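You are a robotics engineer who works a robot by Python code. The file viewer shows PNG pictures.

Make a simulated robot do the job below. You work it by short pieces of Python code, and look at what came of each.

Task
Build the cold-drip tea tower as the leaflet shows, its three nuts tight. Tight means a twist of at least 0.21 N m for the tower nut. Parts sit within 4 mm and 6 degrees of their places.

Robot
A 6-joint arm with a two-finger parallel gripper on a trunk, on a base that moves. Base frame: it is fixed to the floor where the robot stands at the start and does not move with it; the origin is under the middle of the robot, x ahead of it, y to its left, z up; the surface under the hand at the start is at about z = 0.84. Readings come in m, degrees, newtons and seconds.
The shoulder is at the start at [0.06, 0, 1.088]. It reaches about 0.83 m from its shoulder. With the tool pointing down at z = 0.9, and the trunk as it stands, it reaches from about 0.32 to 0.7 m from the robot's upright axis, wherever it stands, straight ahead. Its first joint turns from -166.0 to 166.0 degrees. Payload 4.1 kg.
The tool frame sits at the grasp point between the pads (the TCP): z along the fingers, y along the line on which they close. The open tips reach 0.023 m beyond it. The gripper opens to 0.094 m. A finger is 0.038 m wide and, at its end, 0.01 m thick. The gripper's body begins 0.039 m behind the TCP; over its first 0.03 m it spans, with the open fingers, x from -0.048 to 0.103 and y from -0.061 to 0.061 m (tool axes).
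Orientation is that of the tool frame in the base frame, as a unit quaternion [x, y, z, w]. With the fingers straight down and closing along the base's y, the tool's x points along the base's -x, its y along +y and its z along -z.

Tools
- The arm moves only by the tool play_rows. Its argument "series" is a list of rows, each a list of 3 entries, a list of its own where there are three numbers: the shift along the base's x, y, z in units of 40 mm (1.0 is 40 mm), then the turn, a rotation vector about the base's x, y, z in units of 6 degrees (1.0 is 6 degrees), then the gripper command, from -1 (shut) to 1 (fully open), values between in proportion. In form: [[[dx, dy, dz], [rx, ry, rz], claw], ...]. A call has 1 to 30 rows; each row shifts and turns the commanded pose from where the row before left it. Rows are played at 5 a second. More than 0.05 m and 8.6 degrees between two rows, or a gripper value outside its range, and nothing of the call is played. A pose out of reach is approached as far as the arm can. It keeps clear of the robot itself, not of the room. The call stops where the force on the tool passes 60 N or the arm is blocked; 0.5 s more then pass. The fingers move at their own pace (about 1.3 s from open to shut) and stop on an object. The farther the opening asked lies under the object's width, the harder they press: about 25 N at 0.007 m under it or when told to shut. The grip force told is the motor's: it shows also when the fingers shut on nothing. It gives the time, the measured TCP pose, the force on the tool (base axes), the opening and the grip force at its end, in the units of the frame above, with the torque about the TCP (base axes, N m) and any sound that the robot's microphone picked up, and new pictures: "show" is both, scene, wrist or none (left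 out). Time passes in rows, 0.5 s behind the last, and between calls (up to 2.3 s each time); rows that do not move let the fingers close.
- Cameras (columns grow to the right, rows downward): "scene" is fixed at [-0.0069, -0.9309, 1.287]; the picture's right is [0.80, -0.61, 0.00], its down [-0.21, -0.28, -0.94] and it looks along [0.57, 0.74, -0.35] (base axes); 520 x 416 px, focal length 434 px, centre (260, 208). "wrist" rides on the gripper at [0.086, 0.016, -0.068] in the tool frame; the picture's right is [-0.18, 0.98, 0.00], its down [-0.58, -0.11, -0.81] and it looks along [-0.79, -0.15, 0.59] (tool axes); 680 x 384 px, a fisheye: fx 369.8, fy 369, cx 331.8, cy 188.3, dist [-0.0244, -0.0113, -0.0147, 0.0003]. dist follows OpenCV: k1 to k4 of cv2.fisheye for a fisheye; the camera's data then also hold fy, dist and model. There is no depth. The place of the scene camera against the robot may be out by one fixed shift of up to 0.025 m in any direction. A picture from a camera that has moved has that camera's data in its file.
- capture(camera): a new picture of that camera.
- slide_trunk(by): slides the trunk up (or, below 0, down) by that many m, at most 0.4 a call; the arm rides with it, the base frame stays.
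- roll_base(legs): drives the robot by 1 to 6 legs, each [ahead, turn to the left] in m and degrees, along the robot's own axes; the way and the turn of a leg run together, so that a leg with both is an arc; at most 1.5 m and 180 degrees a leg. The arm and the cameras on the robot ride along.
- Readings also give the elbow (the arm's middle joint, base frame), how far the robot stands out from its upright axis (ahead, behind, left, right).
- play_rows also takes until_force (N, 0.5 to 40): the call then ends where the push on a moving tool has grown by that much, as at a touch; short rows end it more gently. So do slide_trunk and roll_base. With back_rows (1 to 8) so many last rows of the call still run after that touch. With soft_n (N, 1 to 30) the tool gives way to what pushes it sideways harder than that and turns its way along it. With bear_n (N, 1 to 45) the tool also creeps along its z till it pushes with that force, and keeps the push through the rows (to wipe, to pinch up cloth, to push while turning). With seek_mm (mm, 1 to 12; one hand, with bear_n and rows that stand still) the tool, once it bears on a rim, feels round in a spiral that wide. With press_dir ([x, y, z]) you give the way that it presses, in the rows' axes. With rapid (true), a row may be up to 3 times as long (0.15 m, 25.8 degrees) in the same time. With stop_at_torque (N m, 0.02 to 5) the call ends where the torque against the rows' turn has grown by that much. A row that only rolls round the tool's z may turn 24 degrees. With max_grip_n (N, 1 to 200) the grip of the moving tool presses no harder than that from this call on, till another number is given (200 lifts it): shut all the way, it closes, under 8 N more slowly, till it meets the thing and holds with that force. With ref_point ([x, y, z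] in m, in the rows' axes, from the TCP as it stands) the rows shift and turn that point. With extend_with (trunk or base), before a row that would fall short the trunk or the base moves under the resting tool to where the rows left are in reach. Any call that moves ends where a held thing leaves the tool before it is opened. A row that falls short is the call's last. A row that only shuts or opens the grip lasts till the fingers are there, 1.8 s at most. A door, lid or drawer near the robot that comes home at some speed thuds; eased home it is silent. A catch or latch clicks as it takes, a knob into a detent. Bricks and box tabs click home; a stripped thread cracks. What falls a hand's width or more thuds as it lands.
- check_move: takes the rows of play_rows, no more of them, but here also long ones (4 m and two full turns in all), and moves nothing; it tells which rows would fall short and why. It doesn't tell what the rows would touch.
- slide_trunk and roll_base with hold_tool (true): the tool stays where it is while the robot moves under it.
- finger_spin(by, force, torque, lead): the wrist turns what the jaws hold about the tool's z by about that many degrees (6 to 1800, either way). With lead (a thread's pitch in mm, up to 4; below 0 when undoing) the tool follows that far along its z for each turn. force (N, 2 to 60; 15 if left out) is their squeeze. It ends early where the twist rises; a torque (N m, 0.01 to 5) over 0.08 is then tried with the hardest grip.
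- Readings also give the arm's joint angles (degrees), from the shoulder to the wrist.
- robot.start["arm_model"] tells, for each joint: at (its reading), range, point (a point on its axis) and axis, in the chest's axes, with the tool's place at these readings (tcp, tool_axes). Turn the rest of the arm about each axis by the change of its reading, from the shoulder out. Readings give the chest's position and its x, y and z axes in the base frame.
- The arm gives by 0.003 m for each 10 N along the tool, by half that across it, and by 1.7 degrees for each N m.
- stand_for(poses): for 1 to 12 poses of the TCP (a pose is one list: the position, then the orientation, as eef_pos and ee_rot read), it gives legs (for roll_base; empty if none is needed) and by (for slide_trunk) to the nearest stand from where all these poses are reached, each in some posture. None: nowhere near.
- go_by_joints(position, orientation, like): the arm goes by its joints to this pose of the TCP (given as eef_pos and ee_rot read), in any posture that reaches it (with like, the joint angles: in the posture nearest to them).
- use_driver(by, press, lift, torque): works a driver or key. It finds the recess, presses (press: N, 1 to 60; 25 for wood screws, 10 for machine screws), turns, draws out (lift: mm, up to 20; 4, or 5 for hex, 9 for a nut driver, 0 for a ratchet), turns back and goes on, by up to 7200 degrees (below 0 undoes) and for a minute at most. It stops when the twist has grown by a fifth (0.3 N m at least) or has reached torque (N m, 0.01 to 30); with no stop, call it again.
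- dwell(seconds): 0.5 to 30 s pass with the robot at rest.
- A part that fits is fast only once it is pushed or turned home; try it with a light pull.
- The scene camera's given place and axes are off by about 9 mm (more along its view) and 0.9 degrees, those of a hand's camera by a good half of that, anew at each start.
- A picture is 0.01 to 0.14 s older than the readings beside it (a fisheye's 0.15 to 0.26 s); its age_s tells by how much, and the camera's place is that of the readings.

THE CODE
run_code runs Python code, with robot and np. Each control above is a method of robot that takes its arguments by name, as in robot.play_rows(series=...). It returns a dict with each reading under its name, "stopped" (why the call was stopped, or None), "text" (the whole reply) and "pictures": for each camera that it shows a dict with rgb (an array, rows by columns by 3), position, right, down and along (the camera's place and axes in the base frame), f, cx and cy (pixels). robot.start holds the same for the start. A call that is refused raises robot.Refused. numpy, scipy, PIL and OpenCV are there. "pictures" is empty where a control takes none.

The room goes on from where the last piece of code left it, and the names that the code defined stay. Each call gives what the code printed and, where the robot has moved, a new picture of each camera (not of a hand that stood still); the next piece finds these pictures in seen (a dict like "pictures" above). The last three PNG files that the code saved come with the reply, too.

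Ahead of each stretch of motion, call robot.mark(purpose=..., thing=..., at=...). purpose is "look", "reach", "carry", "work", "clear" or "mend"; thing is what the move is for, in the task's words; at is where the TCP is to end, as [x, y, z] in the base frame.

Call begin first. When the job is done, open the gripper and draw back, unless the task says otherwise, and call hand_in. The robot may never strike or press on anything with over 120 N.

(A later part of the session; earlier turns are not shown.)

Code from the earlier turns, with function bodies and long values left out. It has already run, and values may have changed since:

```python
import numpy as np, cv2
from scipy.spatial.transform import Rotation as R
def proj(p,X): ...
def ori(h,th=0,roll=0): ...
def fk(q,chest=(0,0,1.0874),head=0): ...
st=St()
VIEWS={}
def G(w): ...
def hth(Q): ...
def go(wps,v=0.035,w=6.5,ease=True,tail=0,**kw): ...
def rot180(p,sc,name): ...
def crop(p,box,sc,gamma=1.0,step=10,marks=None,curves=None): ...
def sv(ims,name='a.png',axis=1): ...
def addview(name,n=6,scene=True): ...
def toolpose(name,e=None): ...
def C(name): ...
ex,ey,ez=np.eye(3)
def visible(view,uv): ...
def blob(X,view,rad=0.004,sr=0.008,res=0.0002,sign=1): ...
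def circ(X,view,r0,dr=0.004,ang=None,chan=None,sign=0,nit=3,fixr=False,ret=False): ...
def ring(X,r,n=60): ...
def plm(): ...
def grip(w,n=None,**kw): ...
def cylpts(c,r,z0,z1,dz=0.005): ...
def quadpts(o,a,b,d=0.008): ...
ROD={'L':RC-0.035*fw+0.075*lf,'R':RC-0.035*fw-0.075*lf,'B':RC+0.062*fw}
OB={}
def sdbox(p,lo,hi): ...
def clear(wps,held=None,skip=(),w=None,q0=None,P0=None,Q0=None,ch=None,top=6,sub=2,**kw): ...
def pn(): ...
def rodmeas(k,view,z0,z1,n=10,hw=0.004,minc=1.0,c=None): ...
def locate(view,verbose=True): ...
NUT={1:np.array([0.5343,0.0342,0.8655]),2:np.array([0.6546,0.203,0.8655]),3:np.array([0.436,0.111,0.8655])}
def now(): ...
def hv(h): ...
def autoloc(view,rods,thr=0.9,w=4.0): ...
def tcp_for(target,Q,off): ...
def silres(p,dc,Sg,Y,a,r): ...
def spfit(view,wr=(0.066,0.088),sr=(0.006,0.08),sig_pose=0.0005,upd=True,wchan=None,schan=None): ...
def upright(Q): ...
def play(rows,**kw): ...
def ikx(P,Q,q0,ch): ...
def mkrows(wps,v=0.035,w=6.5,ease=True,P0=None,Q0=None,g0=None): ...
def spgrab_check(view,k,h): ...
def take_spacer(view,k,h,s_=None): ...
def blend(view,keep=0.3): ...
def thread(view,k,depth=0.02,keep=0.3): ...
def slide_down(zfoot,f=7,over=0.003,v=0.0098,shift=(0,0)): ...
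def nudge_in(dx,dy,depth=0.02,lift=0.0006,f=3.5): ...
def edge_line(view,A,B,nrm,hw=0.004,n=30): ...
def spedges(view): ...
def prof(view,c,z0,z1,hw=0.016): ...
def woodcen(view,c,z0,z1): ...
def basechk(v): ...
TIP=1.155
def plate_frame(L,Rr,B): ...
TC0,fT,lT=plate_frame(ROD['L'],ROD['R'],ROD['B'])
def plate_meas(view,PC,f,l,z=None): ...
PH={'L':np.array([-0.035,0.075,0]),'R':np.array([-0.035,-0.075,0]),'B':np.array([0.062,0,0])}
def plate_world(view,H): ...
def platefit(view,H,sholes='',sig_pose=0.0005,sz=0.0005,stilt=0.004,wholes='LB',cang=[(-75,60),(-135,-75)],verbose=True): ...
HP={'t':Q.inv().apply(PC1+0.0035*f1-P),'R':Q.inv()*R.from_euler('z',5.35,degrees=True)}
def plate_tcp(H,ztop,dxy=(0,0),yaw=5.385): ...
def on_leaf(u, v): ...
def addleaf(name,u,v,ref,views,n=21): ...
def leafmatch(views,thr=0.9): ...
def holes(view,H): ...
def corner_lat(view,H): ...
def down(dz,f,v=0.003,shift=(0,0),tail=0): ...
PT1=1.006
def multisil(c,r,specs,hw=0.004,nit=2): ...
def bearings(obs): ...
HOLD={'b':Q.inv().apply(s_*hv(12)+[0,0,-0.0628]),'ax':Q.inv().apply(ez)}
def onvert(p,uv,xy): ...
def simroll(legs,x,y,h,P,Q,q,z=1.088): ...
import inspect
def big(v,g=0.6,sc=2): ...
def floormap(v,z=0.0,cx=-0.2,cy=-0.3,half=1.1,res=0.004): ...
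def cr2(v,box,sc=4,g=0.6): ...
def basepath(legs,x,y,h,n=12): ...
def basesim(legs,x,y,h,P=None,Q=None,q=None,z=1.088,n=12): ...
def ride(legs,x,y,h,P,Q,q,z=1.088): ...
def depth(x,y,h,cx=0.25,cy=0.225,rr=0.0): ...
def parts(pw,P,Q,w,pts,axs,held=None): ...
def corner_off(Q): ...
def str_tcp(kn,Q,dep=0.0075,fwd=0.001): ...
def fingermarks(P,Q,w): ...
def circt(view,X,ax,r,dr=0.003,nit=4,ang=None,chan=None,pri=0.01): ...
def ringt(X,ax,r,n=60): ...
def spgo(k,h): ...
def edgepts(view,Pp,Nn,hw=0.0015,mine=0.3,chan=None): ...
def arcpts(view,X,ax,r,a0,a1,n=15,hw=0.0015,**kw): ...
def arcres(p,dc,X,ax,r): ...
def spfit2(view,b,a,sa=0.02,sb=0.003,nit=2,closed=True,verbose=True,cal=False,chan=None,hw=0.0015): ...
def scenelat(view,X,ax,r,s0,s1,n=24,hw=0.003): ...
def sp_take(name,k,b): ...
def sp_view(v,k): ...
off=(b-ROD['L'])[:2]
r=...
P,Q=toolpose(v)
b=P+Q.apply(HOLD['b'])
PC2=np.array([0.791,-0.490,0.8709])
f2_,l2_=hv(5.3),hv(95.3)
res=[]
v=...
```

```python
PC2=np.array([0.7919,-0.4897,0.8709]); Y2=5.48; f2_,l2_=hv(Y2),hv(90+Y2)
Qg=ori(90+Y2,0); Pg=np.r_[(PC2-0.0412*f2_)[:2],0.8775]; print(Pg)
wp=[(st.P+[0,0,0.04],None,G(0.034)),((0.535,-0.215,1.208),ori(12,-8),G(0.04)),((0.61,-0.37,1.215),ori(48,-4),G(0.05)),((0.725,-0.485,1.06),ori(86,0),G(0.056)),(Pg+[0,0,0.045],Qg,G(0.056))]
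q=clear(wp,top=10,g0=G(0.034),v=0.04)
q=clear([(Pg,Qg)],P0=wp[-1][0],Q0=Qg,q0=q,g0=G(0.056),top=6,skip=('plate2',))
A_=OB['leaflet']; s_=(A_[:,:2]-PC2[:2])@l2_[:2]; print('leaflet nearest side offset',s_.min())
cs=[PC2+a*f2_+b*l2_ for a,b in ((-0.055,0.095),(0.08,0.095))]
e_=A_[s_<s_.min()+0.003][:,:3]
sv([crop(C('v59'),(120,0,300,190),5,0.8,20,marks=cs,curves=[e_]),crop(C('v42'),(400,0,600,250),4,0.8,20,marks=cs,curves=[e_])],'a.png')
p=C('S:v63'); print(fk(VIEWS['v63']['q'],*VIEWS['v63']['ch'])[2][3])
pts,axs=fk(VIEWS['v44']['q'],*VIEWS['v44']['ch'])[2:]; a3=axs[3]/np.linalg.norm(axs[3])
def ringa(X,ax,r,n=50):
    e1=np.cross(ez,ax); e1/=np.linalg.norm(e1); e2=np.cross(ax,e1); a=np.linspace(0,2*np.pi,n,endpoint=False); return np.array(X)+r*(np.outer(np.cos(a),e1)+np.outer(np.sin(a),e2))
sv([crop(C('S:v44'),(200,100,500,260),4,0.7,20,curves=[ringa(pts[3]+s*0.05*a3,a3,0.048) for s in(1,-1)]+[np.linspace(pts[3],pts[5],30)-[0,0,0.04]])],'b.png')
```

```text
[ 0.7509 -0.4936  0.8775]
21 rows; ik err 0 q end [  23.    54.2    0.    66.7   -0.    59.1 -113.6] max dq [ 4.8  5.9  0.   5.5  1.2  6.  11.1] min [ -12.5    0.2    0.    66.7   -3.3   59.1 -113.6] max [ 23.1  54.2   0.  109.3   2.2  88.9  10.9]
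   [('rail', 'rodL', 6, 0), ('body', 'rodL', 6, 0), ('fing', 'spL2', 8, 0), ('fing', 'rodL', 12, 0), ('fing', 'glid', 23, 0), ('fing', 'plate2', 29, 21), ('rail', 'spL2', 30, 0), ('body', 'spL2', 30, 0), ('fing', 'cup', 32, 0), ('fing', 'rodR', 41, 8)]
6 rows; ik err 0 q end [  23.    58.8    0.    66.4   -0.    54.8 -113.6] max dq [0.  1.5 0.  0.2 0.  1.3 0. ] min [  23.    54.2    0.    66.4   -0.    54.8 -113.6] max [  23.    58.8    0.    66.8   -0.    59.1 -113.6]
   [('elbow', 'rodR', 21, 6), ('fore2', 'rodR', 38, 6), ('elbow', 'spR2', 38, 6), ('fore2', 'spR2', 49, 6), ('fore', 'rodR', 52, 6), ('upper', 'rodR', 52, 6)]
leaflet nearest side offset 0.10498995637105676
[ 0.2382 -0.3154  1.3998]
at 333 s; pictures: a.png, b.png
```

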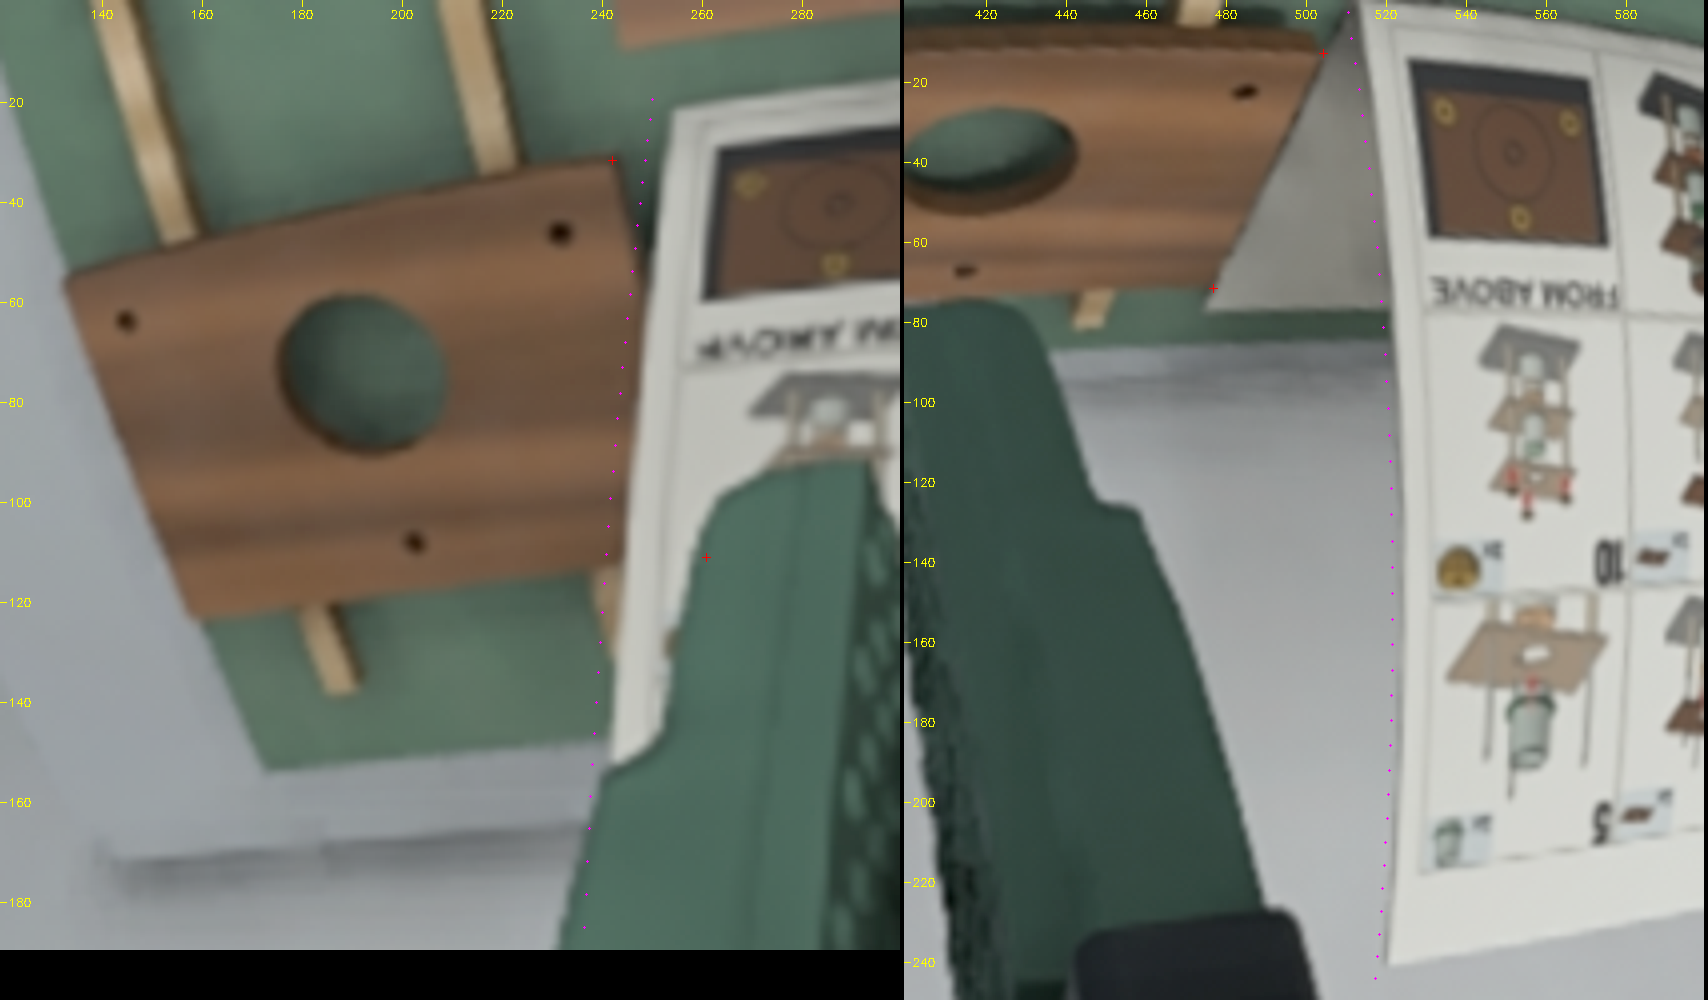

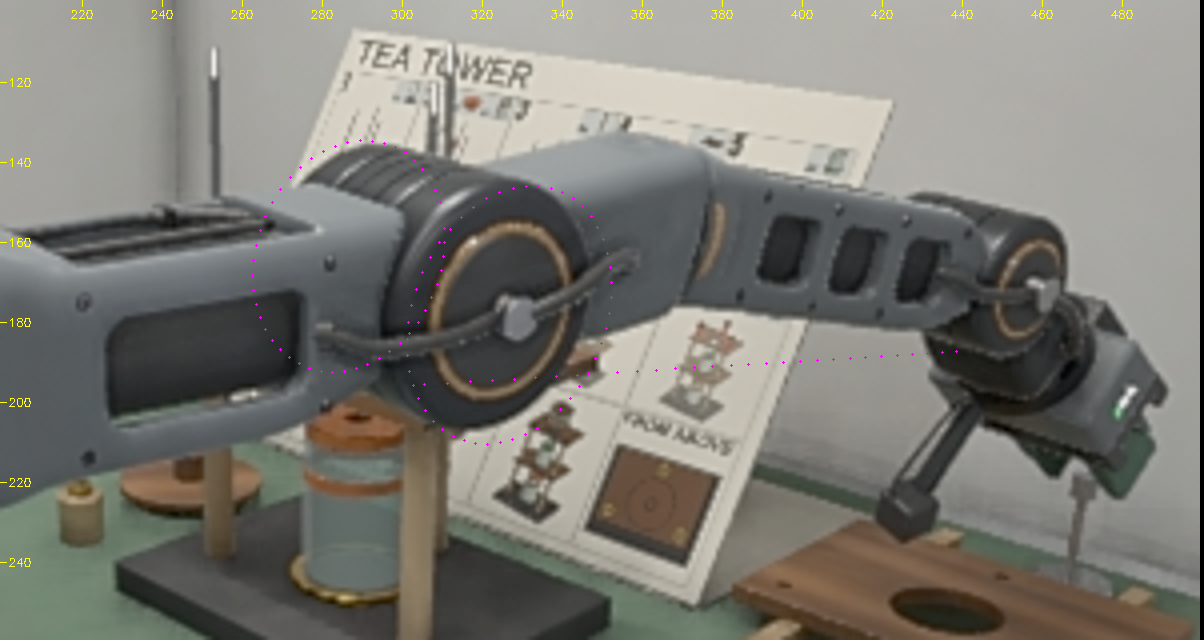

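```python
wp2=wp+[(Pg,Qg,G(0.056))]
robot.mark(purpose='clear',thing='spacer',at=[0.53,-0.2,1.19])
grip(0.034)
robot.mark(purpose='reach',thing='second shelf',at=list(map(float,Pg)))
go(wp2,v=0.04,w=7,ease=([0.25,0.6],[0.7,0.5,0.35,0.22,0.12,0.05]),tail=1); pn()
addview('v70',n=6); v='v70'; autoloc(v,[],w=2); P,Q=toolpose(v)
L_,B_=plate_meas(v,PC2,f2_,l2_); print('rel',np.round([(PC2-P)@f2_*1000,(PC2-P)@l2_*1000],1),hth(Q))
rot180(C(v),2,'a.png')
```

```text
t 334.7 stop None P [0.5289, -0.2012, 1.1248] err mm [-1.3 -0.   0.7] hth [  6.22 -10.23  -0.13] F [0.2, 0.1, 0.1] M [-0.03, 0.0, 0.01] w 0.0345 gf 0.1 q [-12.9, 3.6, 0.0, 109.2, 2.0, 77.2, 11.1] chest [0.1384, -0.3176, 1.088]
   > mean force: [0.03, 0.16, 0.62]
   > joints allow a turn about the tool's z of: [160.0, -180.0]
   > stops so far: 2
t 339.6 stop None P [0.7497, -0.493, 0.8784] err mm [-1.2  0.6  0.9] hth [95.43 -0.26 -0.39] F [0.1, -0.2, -0.1] M [0.03, 0.01, 0.0] w 0.0558 gf 0.0 q [23.0, 58.1, 0.0, 67.5, -0.1, 54.1, -113.4] chest [0.1384, -0.3177, 1.088]
   > joints allow a turn about the tool's z of: [280.0, -50.0]
   > stops so far: 2
   now [ 0.7498 -0.4928  0.8782] [95.4  -0.23 -0.32] d mm [-1.1  0.8  0.7]
v70 n 0 0 P [ 0.7498 -0.4927  0.878 ] [95.4  -0.23 -0.32] e [0. 0. 0.] [0. 0. 0.] sd [0.6 0.6 0.6] cost 0.0 vs cmd [-1.1  1.   0.5]
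   bias [ 0.3  0.3 -0.5]
L [ 1.7 -2.   0. ] (0.16, 90) B [ 0.8 -1.3  0. ] (0.1, 90) edge [-1.1 -1.2 -1.7 -1.5 -1.2 -1.5  2.6  0.9]
rel [42.2 -1.1] [95.4  -0.23 -0.32]
at 340 s; pictures: scene, wrist, a.png
```

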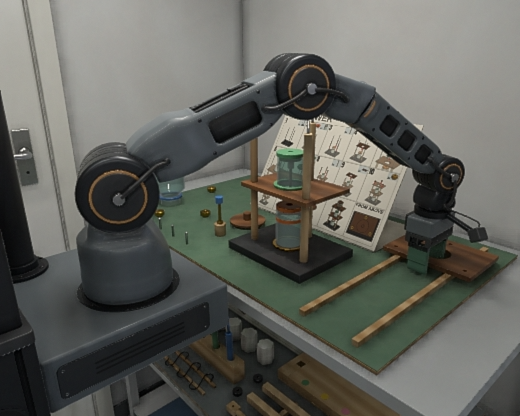

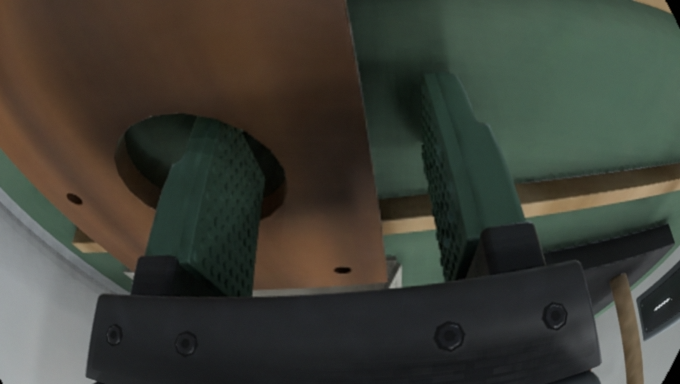

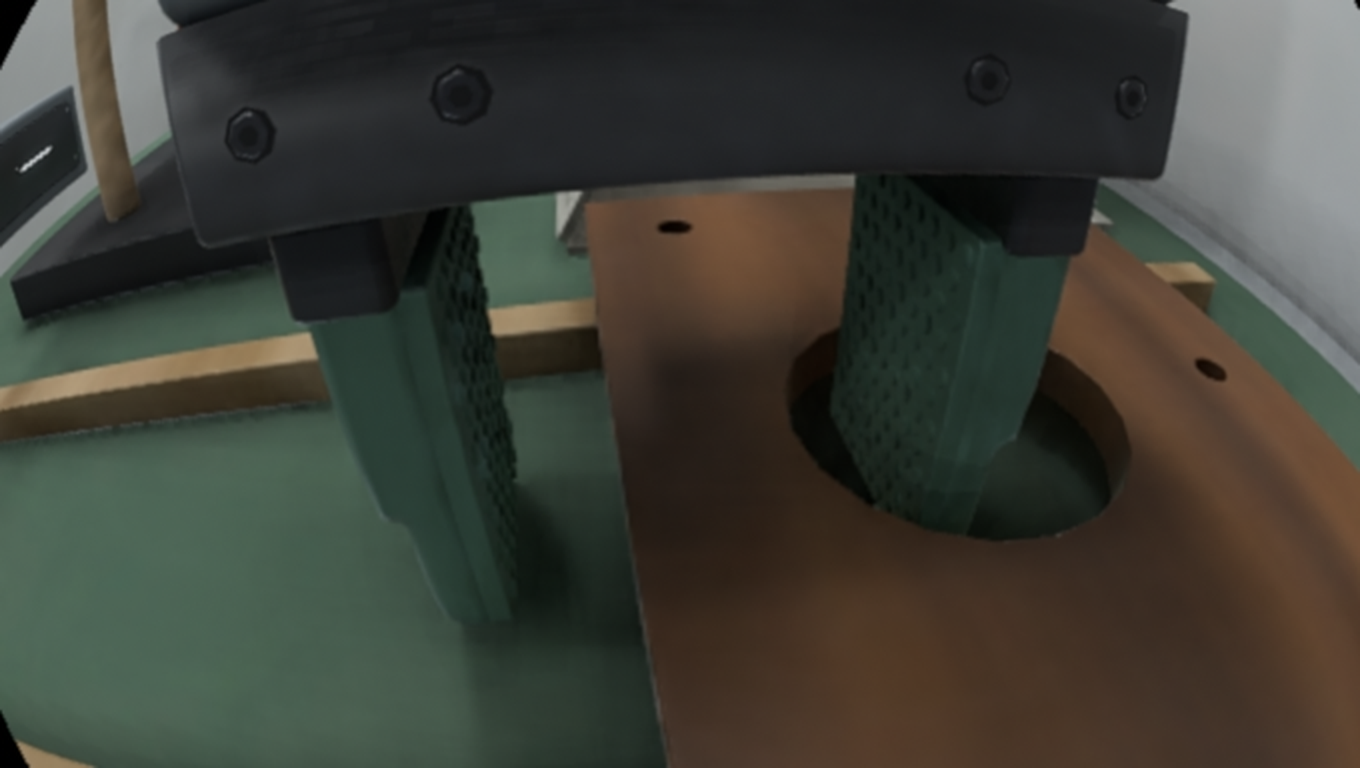

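```python
r=play([[[0.0005/0.04,-0.0008/0.04,-0.0006/0.04],[0,0,0],G(0.04)],[[0,0,0],[0,0,0],-1]],max_grip_n=200)
addview('g_pl2',n=8); v='g_pl2'; P,Q=toolpose(v)
Rp=R.from_euler('z',Y2,degrees=True); H2=dict(t=Q.inv().apply(PC2-P),R=Q.inv()*Rp,R0=Q.inv()*Rp); H2['z0']=H2['t'][2]; print(H2['t']*1000)
c,Rp=platefit(v,H2,sz=0.001); print(c)
rot180(C(v),2,'a.png')
```

```text
t 340.7 stop None P [0.7499, -0.4935, 0.8785] err mm [-1.5  0.9  1.6] hth [95.27  0.25  0.07] F [0.6, -0.1, 0.1] M [-0.05, 0.09, -0.03] w 0.0255 gf 25.3 q [23.0, 58.4, 0.0, 66.9, 0.1, 54.8, -113.6] chest [0.1384, -0.3177, 1.088]
   > joints allow a turn about the tool's z of: [280.0, -50.0]
   > stops so far: 2
[  1.1197 -41.6063   7.5072]
in hand t [  1.06 -41.95   6.72] rot [ 0.11 -0.15  0.25] pose [0. 0. 0.] dr 0.16 cost 8.8 res [ 0.2 -0.4 -0.1 -0.3] world ypr [ 5.23 -0.1   0.16]
[ 0.7922 -0.4896  0.8717]
at 341 s; pictures: scene, wrist, a.png
```

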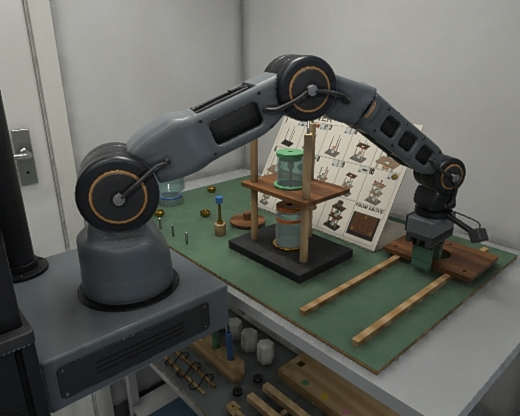

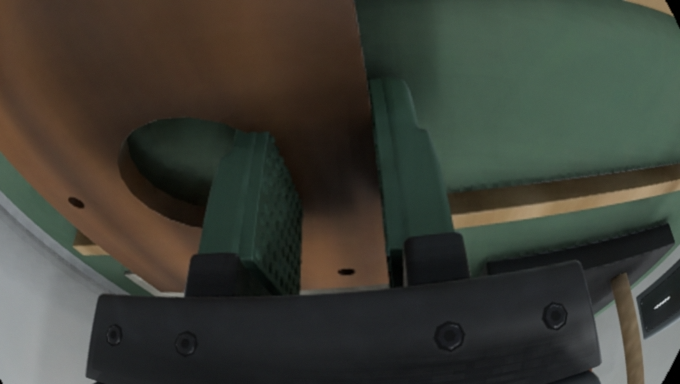

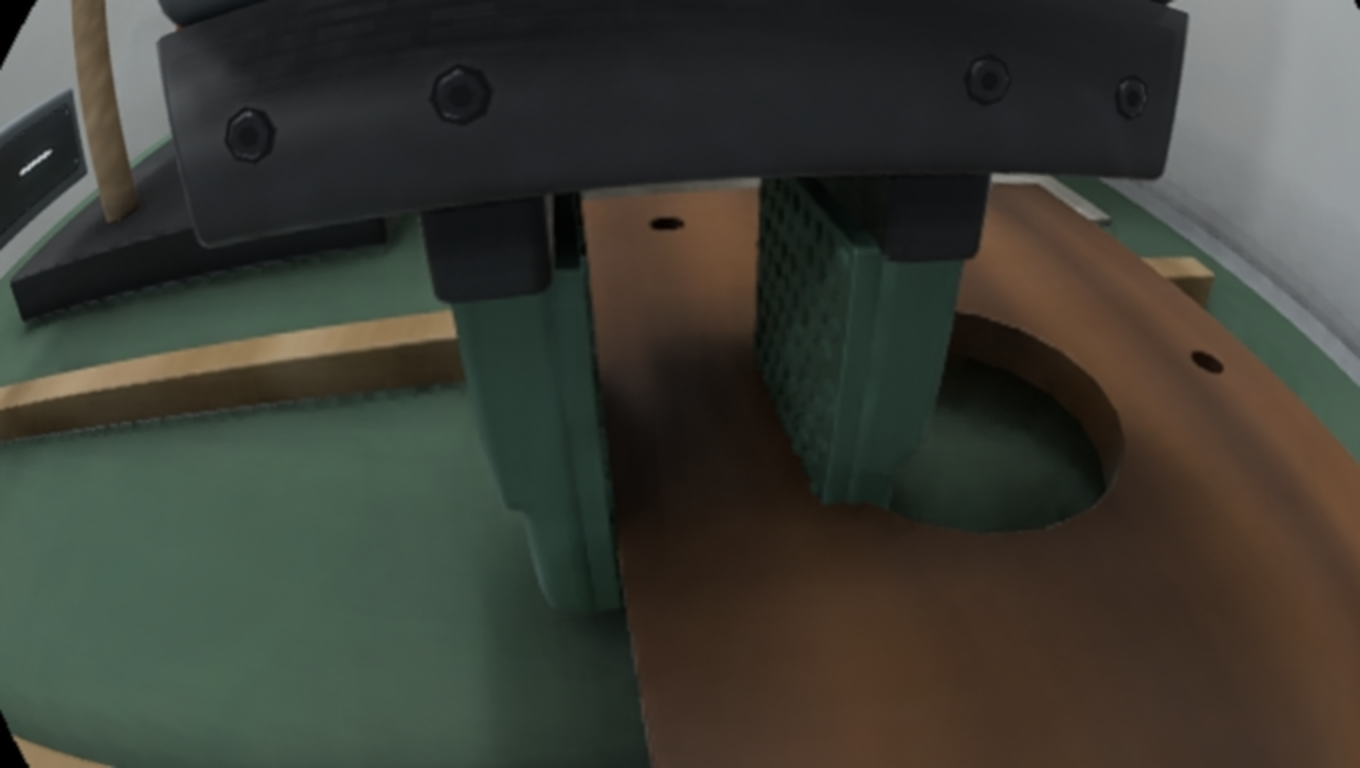

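```python
OB.pop('plate2',None)
def plate_clear(wps,H,**kw):
    rows,PP,QQ,gg=mkrows(wps,**kw); best={}
    for i in range(len(PP)-1):
        for t in (0,0.5,1):
            P=PP[i]*(1-t)+PP[i+1]*t; Q=QQ[i]; c=P+Q.apply(H['t']); Rp=Q*H['R']
            for k,A in OB.items():
                d=(sdbox(Rp.inv().apply(A[:,:3]-c),(-0.055,-0.095,-0.01),(0.08,0.095,0))-A[:,3]).min()
                if d<best.get(k,(9,))[0]: best[k]=(d,i)
    print([(k,round(d*1000),i) for k,(d,i) in sorted(best.items(),key=lambda t:t[1][0])[:6]])
Pc,Qc=plate_tcp(H2,TIP+0.010+0.005); print(Pc,hth(Qc))
wp=[(st.P+[-0.002,-0.003,0.018],None),((0.71,-0.522,0.98),None),((0.615,-0.515,1.15),Qc),((0.565,-0.43,1.207),Qc),((Pc[0]+0.003,Pc[1]-0.025,1.205),Qc),(Pc+[0,0.0005,0],Qc)]
clear(wp,w=0.026,top=6,v=0.03); plate_clear(wp,H2,v=0.03)
```

```text
[ 0.5287 -0.2739  1.1768] [95.51  0.03  0.18]
24 rows; ik err 0 q end [ -1.8  -7.    0.  111.3   0.   75.8 -88.8] max dq [4.9 4.5 0.  3.4 0.1 2.6 4.9] min [  -1.8   -7.4    0.    66.2   -0.1   54.9 -121.4] max [ 30.8  58.9   0.  111.3   0.   81.5 -88.8]
   [('elbow', 'rodR', 21, 0), ('fing', 'rodR', 26, 19), ('elbow', 'spR2', 38, 0), ('fore2', 'rodR', 38, 0), ('fore2', 'spR2', 49, 0), ('fing', 'spR2', 51, 19)]
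[('rodL', 2, 23), ('rodR', 2, 23), ('rodB', 2, 23), ('leaflet', 12, 0), ('spB2', 28, 23), ('spR2', 28, 23)]
at 341 s; pictures: none, as the robot has not moved
```

```python
robot.mark(purpose='carry',thing='second shelf',at=[float(Pc[0]),float(Pc[1]),1.149])
go(wp,v=0.03,ease=([0.2,0.45,0.75],[0.7,0.45,0.25,0.12,0.05]),tail=2); pn()
addview('v71',n=8); v='v71'; autoloc(v,[],w=2)
c,Rp=platefit(v,H2); holes(v,H2); corner_lat(v,H2)
rot180(C(v),2,'a.png'); sv([crop(C('S:'+v),(230,70,370,150),9,0.8,10,marks=[c+Rp.apply(PH[k]) for k in 'LRB']+[c+Rp.apply([a,b,z]) for a in(-0.055,0.08) for b in (-0.095,0.095) for z in (0,-0.01)])],'b.png')
```

```text
t 346.2 stop None P [0.5271, -0.2714, 1.1775] err mm [-1.6  2.   0.7] hth [95.43  0.01  0.16] F [0.1, 0.4, -1.2] M [0.01, 0.11, -0.01] w 0.0255 gf 25.1 q [-2.1, -7.3, 0.0, 111.6, 0.0, 75.8, -88.5] chest [0.1384, -0.3176, 1.088]
   > mean force: [0.13, 0.3, -1.82]
   > joints allow a turn about the tool's z of: [260.0, -80.0]
   > stops so far: 2
   now [ 0.5273 -0.2717  1.1769] [95.47  0.01  0.13] d mm [-1.4  1.7  0.1]
v71 n 15 0 P [ 0.5267 -0.2714  1.1767] [95.5   0.05  0.21] e [-0.4  0.2 -0.2] [0.04 0.08 0.04] sd [0.4 0.4 0.4] cost 2.4 vs cmd [-2.   2.  -0.1]
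   bias [ 0.3  0.3 -0.5]
in hand t [  1.22 -42.23   6.82] rot [ 0.08 -0.25  0.06] pose [0. 0. 0.] dr 0.05 cost 13.2 res [ 0.1 -0.5 -0.  -0.3] world ypr [5.57 0.08 0.11]
{'L': array([  -1.9,    2.4, 1169.9]), 'R': array([  -1.4,    2.2, 1169.6]), 'B': array([  -1.6,    2.8, 1169.7])} ypr [5.57 0.08 0.11]
scene corners [array([-1.34, -1.38, -1.4 ]), array([-0.06,  0.08,  0.19])]
at 346 s; pictures: scene, wrist, a.png, b.png
```

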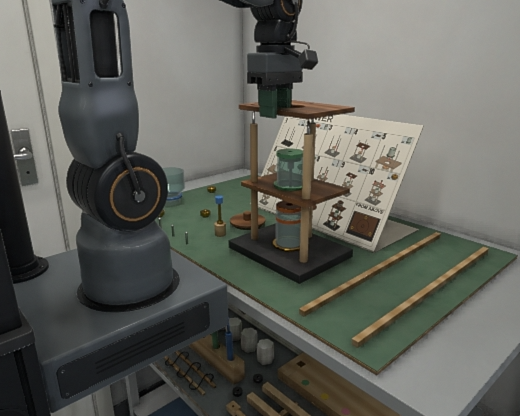

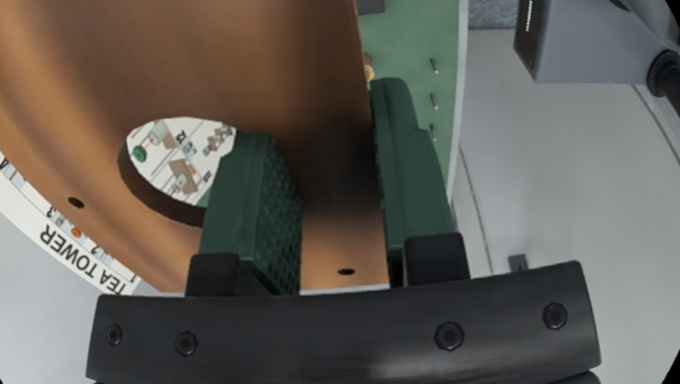

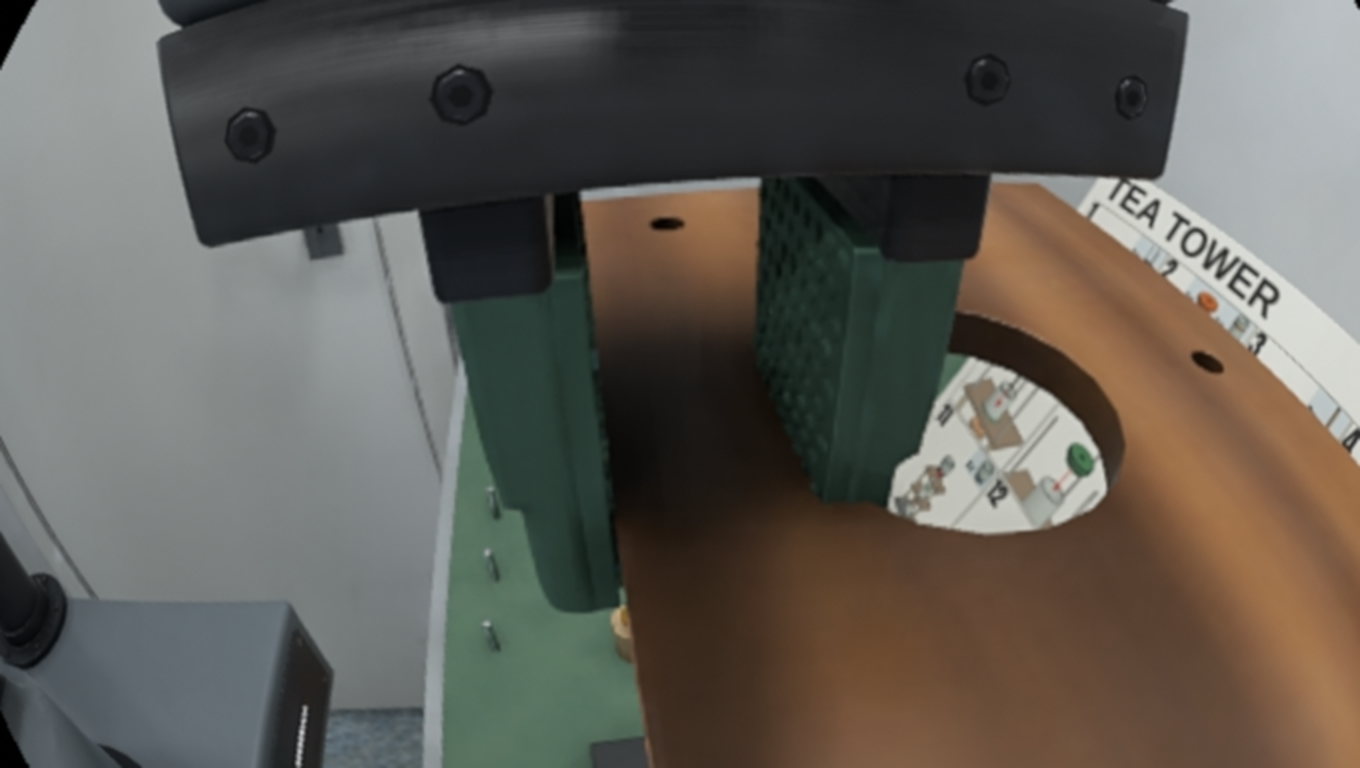

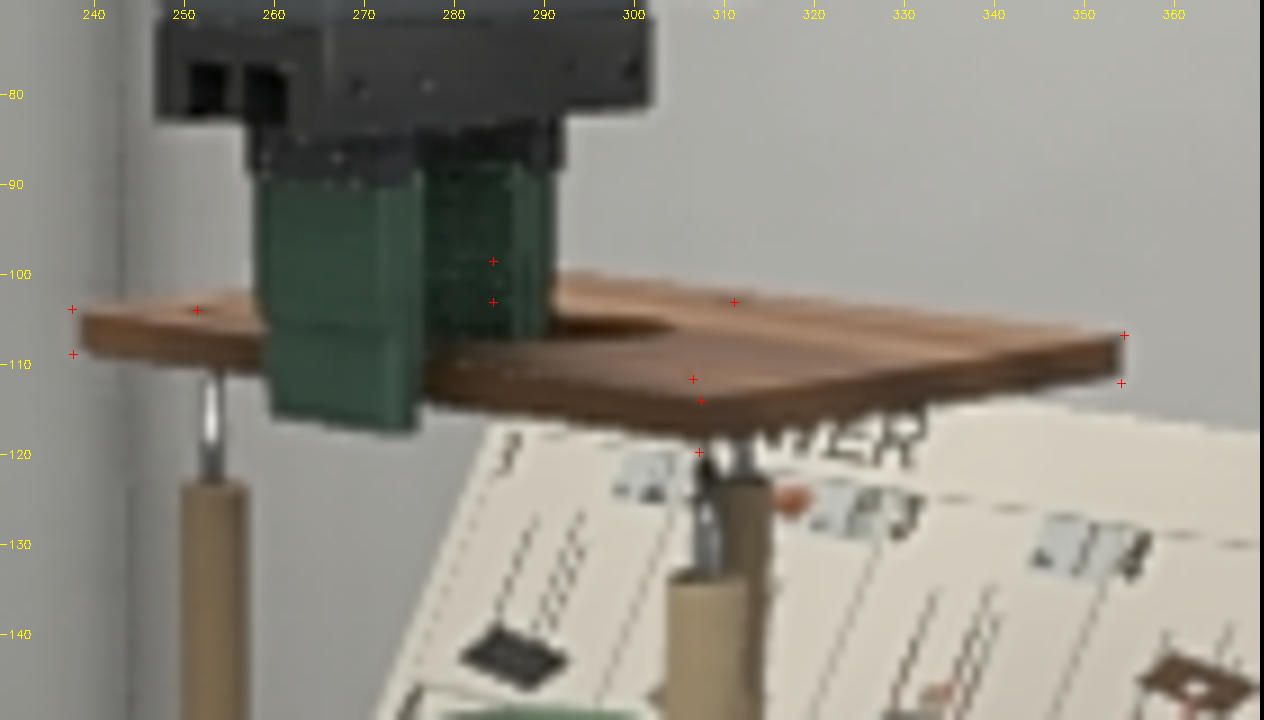

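```python
for v in ('v33','v34','v35','v36'): print(v,end=' '); holes(v,HP); corner_lat(v,HP)
play([[[0.0007/0.04,-0.0016/0.04,-0.0012/0.04],[0,0,-0.15/6],st.g],[[0,0,-0.0012/0.04],[0,0,0],st.g],[[0,0,0],[0,0,0],st.g]]); pn()
addview('v72',n=8); v='v72'; autoloc(v,[],w=2)
c,Rp=platefit(v,H2); holes(v,H2); corner_lat(v,H2)
```

```text
v33 {'L': array([  -1.1,   -0.5, 1171.2]), 'R': array([  -1.5,   -0.8, 1170.8]), 'B': array([  -1.2,   -0.7, 1170.8])} ypr [5.21 0.13 0.13]
scene corners [array([-1.63, -1.64, -1.49]), array([0.38, 0.51, 0.49])]
v34 {'L': array([   0.3,    0.8, 1166.1]), 'R': array([  -0. ,    0.5, 1165.7]), 'B': array([   0.3,    0.6, 1165.7])} ypr [5.25 0.15 0.14]
scene corners [array([-1.2 , -1.19, -1.11]), array([0.33, 0.26, 0.32])]
v35 {'L': array([   0.8,    0.2, 1150. ]), 'R': array([   0.5,   -0.1, 1148.8]), 'B': array([   0.8,    0.1, 1149. ])} ypr [5.24 0.27 0.43]
scene corners [array([-1.52, -1.24, -1.13]), array([0.09, 0.23, 0.05])]
v36 {'L': array([   0. ,    0.3, 1133.3]), 'R': array([  -0.5,    0. , 1132.7]), 'B': array([  -0.1,    0. , 1133.1])} ypr [ 5.16 -0.04  0.24]
scene corners [array([-1.02, -0.52, -0.51]), array([-2.57,  0.59,  0.7 ])]
t 346.9 stop None P [0.5287, -0.2733, 1.175] err mm [-0.7  1.7  0.6] hth [95.43  0.01  0.16] F [0.7, -0.4, -0.9] M [-0.03, 0.06, 0.0] w 0.0255 gf 25.3 q [-1.8, -7.1, 0.0, 111.7, 0.0, 75.5, -88.7] chest [0.1385, -0.3176, 1.088]
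   > joints allow a turn about the tool's z of: [260.0, -80.0]
   > stops so far: 2
   now [ 0.5285 -0.2734  1.175 ] [95.42  0.01  0.13] d mm [-0.9  1.6  0.5]
v72 n 15 0 P [ 0.5276 -0.2729  1.1752] [95.49  0.07  0.17] e [-1.   0.1  0.3] [0.06 0.05 0.07] sd [0.5 0.4 0.4] cost 3.7 vs cmd [-1.8  2.1  0.7]
   bias [ 0.3  0.3 -0.5]
in hand t [  1.22 -42.34   6.81] rot [ 0.03 -0.25 -0.05] pose [0. 0. 0.] dr -0.0 cost 14.6 res [-0.  -0.3  0.1 -0.2] world ypr [5.66 0.09 0.13]
{'L': array([  -1.1,    0.8, 1168.4]), 'R': array([  -0.3,    0.6, 1168.1]), 'B': array([  -0.6,    1.4, 1168.1])} ypr [5.66 0.09 0.13]
scene corners [array([-1.73, -1.76, -1.46]), array([-0.31, -0.15, -0.08])]
at 347 s; pictures: scene, wrist
```

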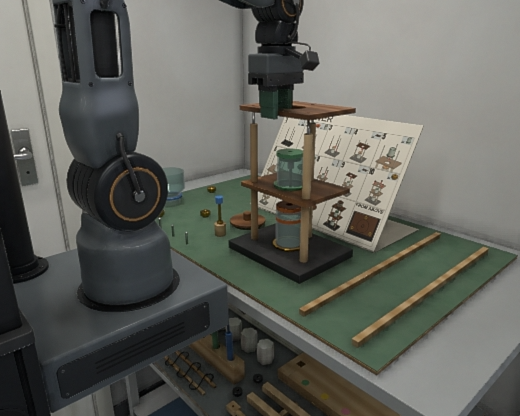

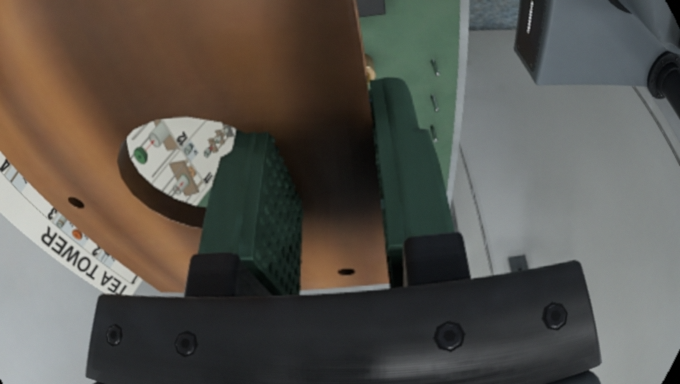

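```python
def down2(dz,f,v=0.0025,shift=(0,0),yaw=0,pre=1):
    n=int(np.ceil(dz/v)); rows=[[[shift[0]/0.04,shift[1]/0.04,0],[0,0,yaw/6],st.g]]*(1 if pre else 0)+[[[0,0,-dz/n/0.04],[0,0,0],st.g] for i in range(n)]
    xy=st.P[:2]+shift; Qn=R.from_euler('z',yaw,degrees=True)*st.Q
    r=play(rows,until_force=f)
    if r['stopped']: st.P=np.r_[xy,now()[0][2]]; st.Q=Qn
    pn(); return r
r=down2(0.0285,4,shift=(0.0001,-0.0005),yaw=-0.15)
addview('v73',n=8); v='v73'; autoloc(v,[],w=2)
c,Rp=platefit(v,H2); holes(v,H2); corner_lat(v,H2)
rot180(C(v),2,'a.png'); sv([crop(C('S:'+v),(230,70,370,150),9,0.8,10)],'b.png')
```

```text
t 350.4 stop stopped in row 13: the force on the tool changed by as much as was asked; the commanded pose now lies on the row's line, as far along as the tool got P [0.5284, -0.2751, 1.1477] err mm [-1.1  0.4  1.8] hth [95.43  0.01  0.16] F [-0.2, -0.2, -0.1] M [0.14, 0.08, 0.04] w 0.0255 gf 24.7 q [-1.7, -6.2, 0.0, 115.5, 0.0, 70.8, -88.9] chest [0.1384, -0.3176, 1.0879]
   > joints allow a turn about the tool's z of: [260.0, -80.0]
   > stops so far: 2
   > stopped in row 13: the force on the tool changed by as much as was asked; the commanded pose now lies on the row's line, as far along as the tool got
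   now [ 0.5282 -0.2743  1.1476] [95.47  0.01  0.13] d mm [-1.3  1.3  0. ]
v73 n 10 0 P [ 0.5275 -0.2738  1.1474] [95.5   0.06  0.19] e [-0.6  0.1  0.1] [0.05 0.06 0.03] sd [0.4 0.4 0.4] cost 2.2 vs cmd [-2.   1.8 -0.3]
   bias [ 0.3  0.3 -0.5]
in hand t [  1.31 -42.41   6.74] rot [-0.07 -0.11 -0.01] pose [0. 0. 0.] dr -0.1 cost 16.4 res [-0.2 -0.1  0.1  0.2] world ypr [ 5.63  0.19 -0.03]
{'L': array([  -1. ,   -0.1, 1140.6]), 'R': array([  -0.4,   -0.3, 1140.6]), 'B': array([  -0.6,    0.5, 1140.3])} ypr [ 5.63  0.19 -0.03]
scene corners [array([-1.25, -1.29, -1.31]), array([0.33, 0.25, 0.33])]
at 351 s; pictures: scene, wrist, a.png, b.png
```

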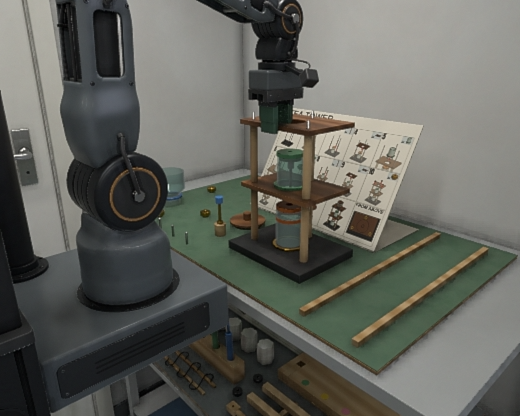

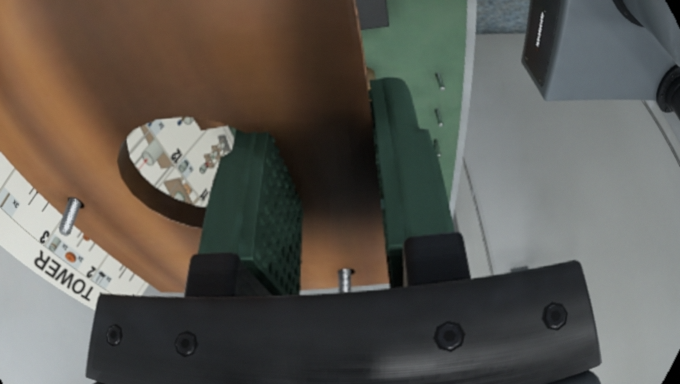

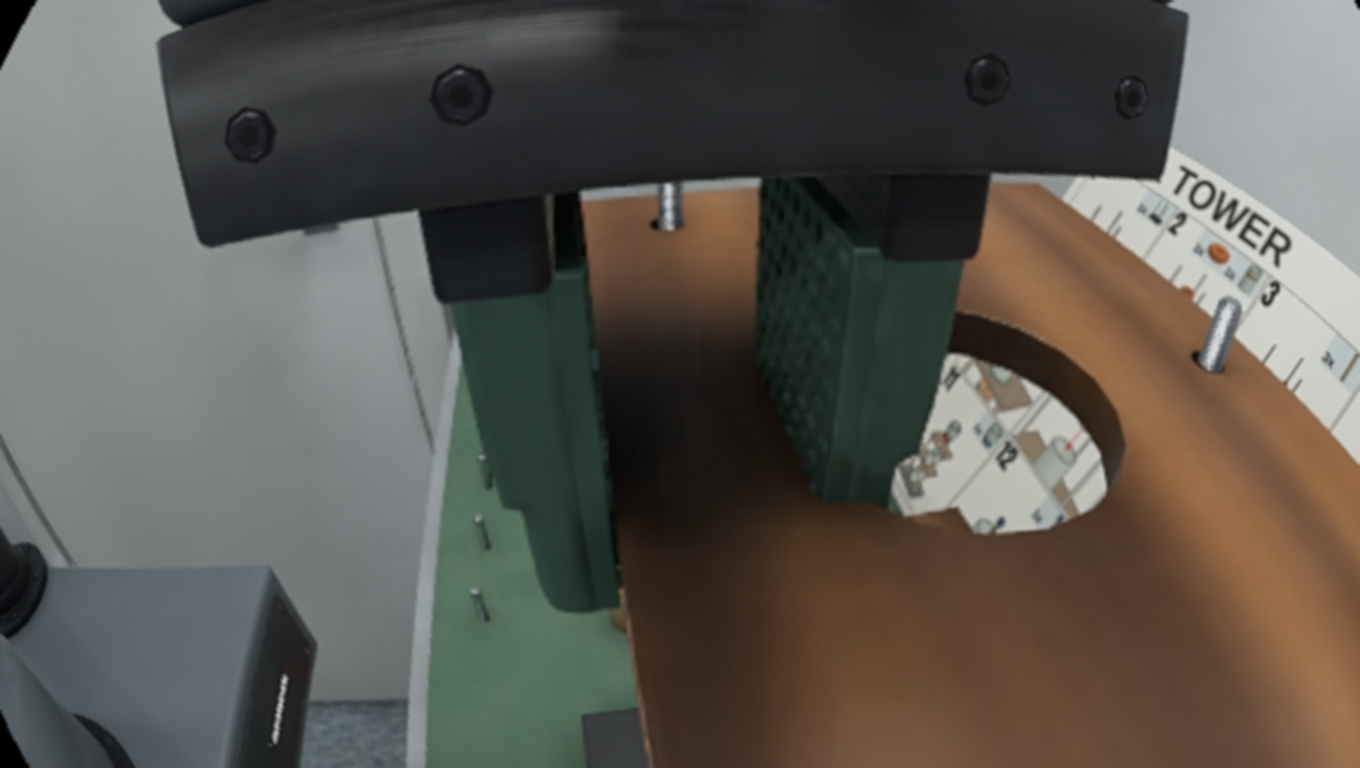

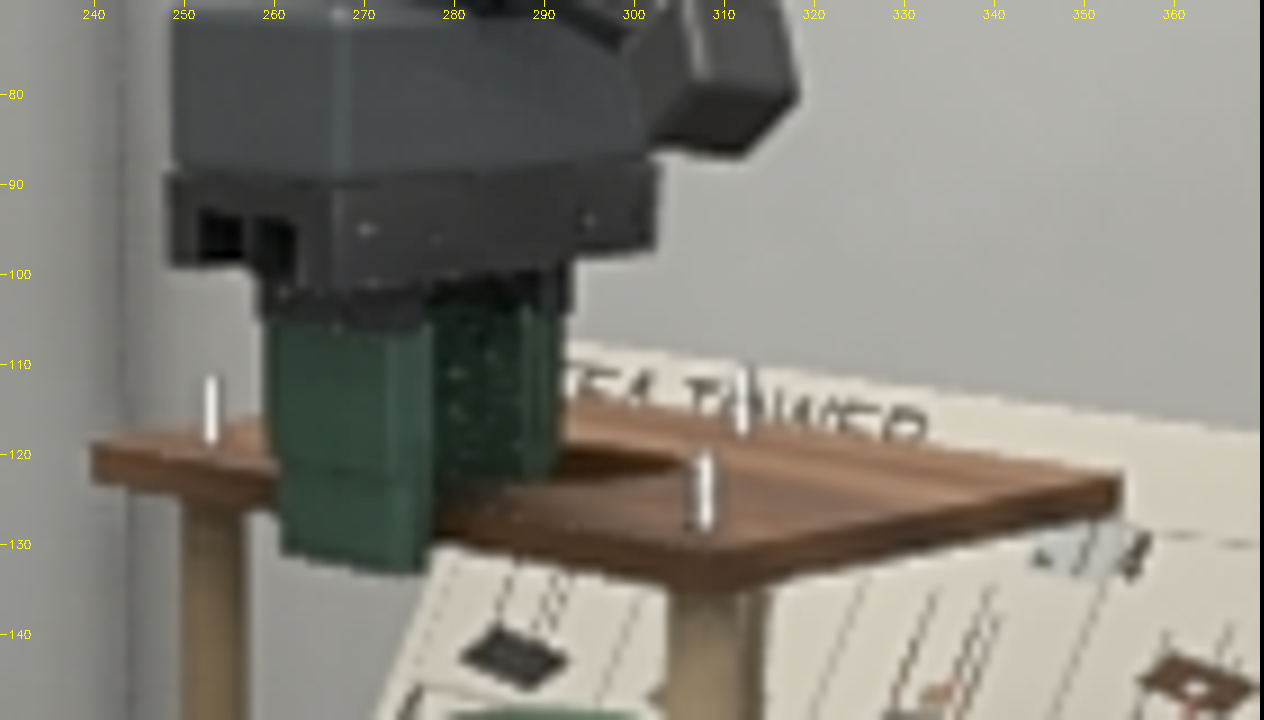

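```python
PT2=1.1405
OB['shelf2']=quadpts(np.r_[TC0[:2],PT2]-0.055*hv(5.385)-0.095*hv(95.385),0.135*hv(5.385),0.19*hv(95.385))
NT=0.8645
for k,vs in ((1,('v58','v62','v69','v65','v67','v3')),(3,('v58','v62','v0')),(2,('v53','g_glid','v52','v51','v59','v69'))):
    for v in vs:
        X=np.r_[NUT[k][:2],NT]
        if not visible(v,proj(C(v),ring(X,0.015,8))): continue
        try:
            Y,d=blob(X,v,0.003,0.005); a=circ(Y,v,0.0125,0.002,ang=None); print(k,v,Y,round(float(d),4),a[0],round(a[1],4),a[2:])
        except Exception as e: print(k,v,e)
X=np.r_[NUT[2][:2],NT]; X=circ(X,'g_glid',0.0125,0.002)[0]
im1=crop(C('g_glid'),(550,50,640,135),10,0.6,10,curves=[ring(X,0.0125,40),ring(X-[0,0,0.011],0.0125,40),ring(X-[0,0,0.016],0.009,30),ring(X,0.003,12)])
p=C('v45'); zs=np.arange(1.160,1.134,-0.00004); t=np.arange(-0.005,0.005,0.00004); c=ROD['L']; d=c[:2]-p['position'][:2]; d/=np.linalg.norm(d); nrm=np.array([-d[1],d[0],0])
uv=proj(p,c+t[None,:,None]*nrm+zs[:,None,None]*ez).astype(np.float32); im2=np.ascontiguousarray(cv2.remap(p['rgb'],uv[...,0],uv[...,1],cv2.INTER_CUBIC))
for zz in np.arange(1.135,1.16,0.001): j=int((1.16-zz)/0.00004); im2[j,:15 if round(zz*1000)%5 else 35]=(255,0,0)
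sv([im1,im2],'a.png')
```

```text
1 v58 [0.5343 0.0352 0.8645] 0.0067 [0.5342 0.0353 0.8645] 0.0134 (0.28, 90)
1 v65 [0.5338 0.0348 0.8645] 0.0063 [0.5335 0.0347 0.8645] 0.0137 (0.35, 90)
3 v58 [0.4358 0.1121 0.8645] 0.0066 [0.4356 0.112  0.8645] 0.0135 (0.24, 90)
3 v0 [0.4342 0.1134 0.8645] 0.0049 [0.4353 0.1128 0.8645] 0.0121 (0.33, 60)
2 v53 [0.6547 0.2068 0.8645] 0.0056 [0.6549 0.2063 0.8645] 0.0141 (0.41, 90)
2 g_glid [0.6553 0.2063 0.8645] 0.0056 [0.6552 0.2065 0.8645] 0.0145 (0.39, 87)
2 v52 [0.6556 0.2054 0.8645] 0.0061 [0.6552 0.2051 0.8645] 0.0132 (0.41, 90)
2 v51 [0.6548 0.2059 0.8645] 0.006 [0.6547 0.2053 0.8645] 0.0136 (0.45, 90)
2 v59 [0.6549 0.2058 0.8645] 0.0063 [0.6559 0.2045 0.8645] 0.013 (0.49, 90)
2 v69 [0.6554 0.2053 0.8645] 0.0063 [0.6555 0.2047 0.8645] 0.0134 (0.54, 90)
at 351 s; pictures: a.png
```

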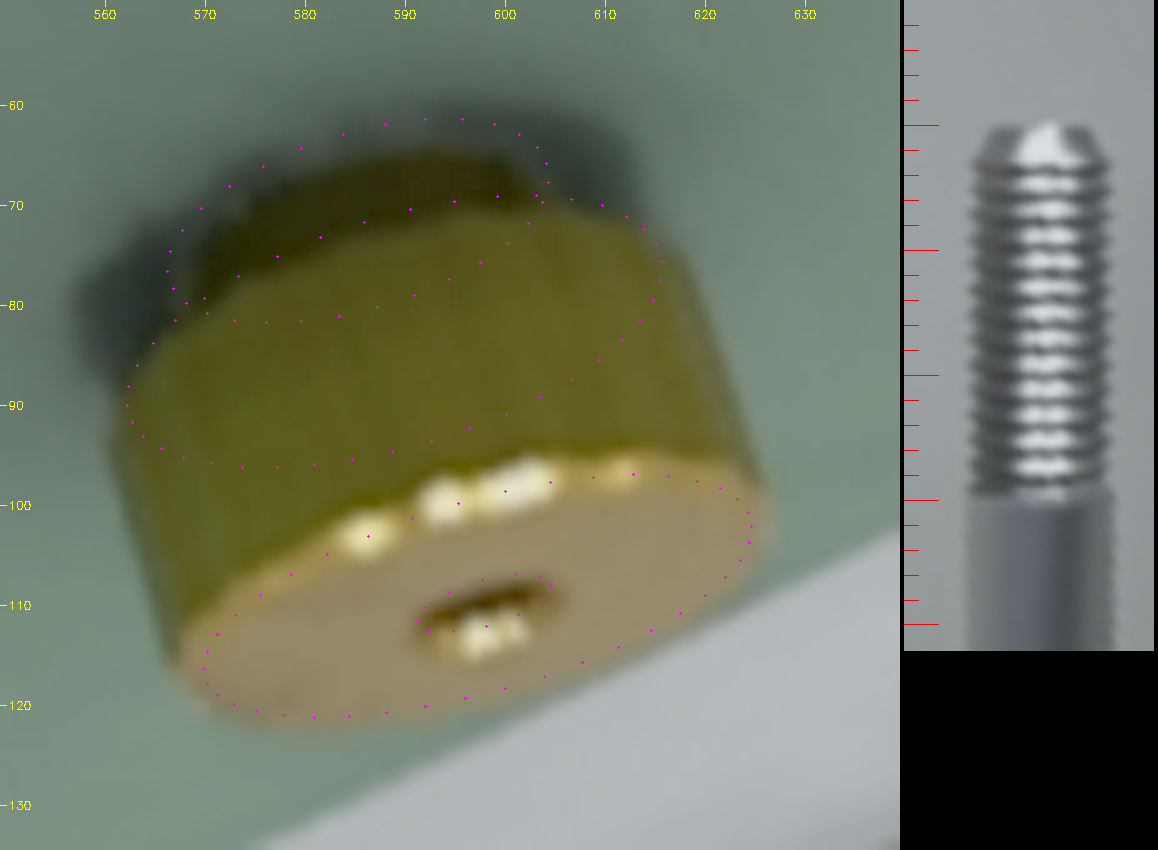

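```python
NUT[1]=np.array([0.5341,0.0351,0]); NUT[3]=np.array([0.4357,0.1121,0]); NUT[2]=np.array([0.655,0.2055,0])
blend('v73')
Qg=ori(50,0); Pg=NUT[1]+[0,0,0.875]
wp=[(st.P+[0,0,0.036],None,G(0.048)),((0.525,-0.255,1.205),ori(92,0),G(0.048)),((0.515,-0.11,1.19),ori(74,0),G(0.046)),((0.53,0.015,1.02),ori(55,0),G(0.046)),(Pg+[0,0,0.04],Qg,G(0.046)),(Pg,Qg,G(0.046))]
q=clear(wp,top=10,g0=G(0.048),v=0.04,skip=('shelf2',))
q=clear(wp[1:],P0=wp[0][0],top=3,g0=G(0.048),v=0.04)
```

```text
19 rows; ik err 0 q end [-41.1  43.6   0.   97.   -0.   39.4  -4. ] max dq [ 6.6  5.   0.   3.6  0.   4.8 11.3] min [-41.1  -7.8   0.   97.   -0.   39.4 -88.9] max [ -1.5  43.6   0.  115.4  -0.   80.4  -4. ]
   [('fing', 'nut1', 9, 17), ('fing', 'rodL', 21, 5), ('fing', 'wlid', 38, 16), ('body', 'rodL', 39, 0), ('body', 'wlid', 44, 19), ('fing', 'glid', 44, 0), ('fing', 'spL2', 45, 5), ('rail', 'nut1', 48, 19), ('body', 'nut1', 48, 19), ('rail', 'wlid', 50, 19)]
18 rows; ik err 0 q end [-41.1  43.6   0.   97.   -0.   39.4  -4. ] max dq [ 6.6  5.   0.   2.2  0.   4.9 11.2] min [-41.1  -7.8   0.   97.   -0.   39.4 -88.9] max [ -1.5  43.6   0.  110.3  -0.   80.4  -4. ]
   [('fing', 'nut1', 9, 16), ('fing', 'shelf2', 20, 0), ('fing', 'rodL', 21, 4)]
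at 351 s; pictures: none, as the robot has not moved
```

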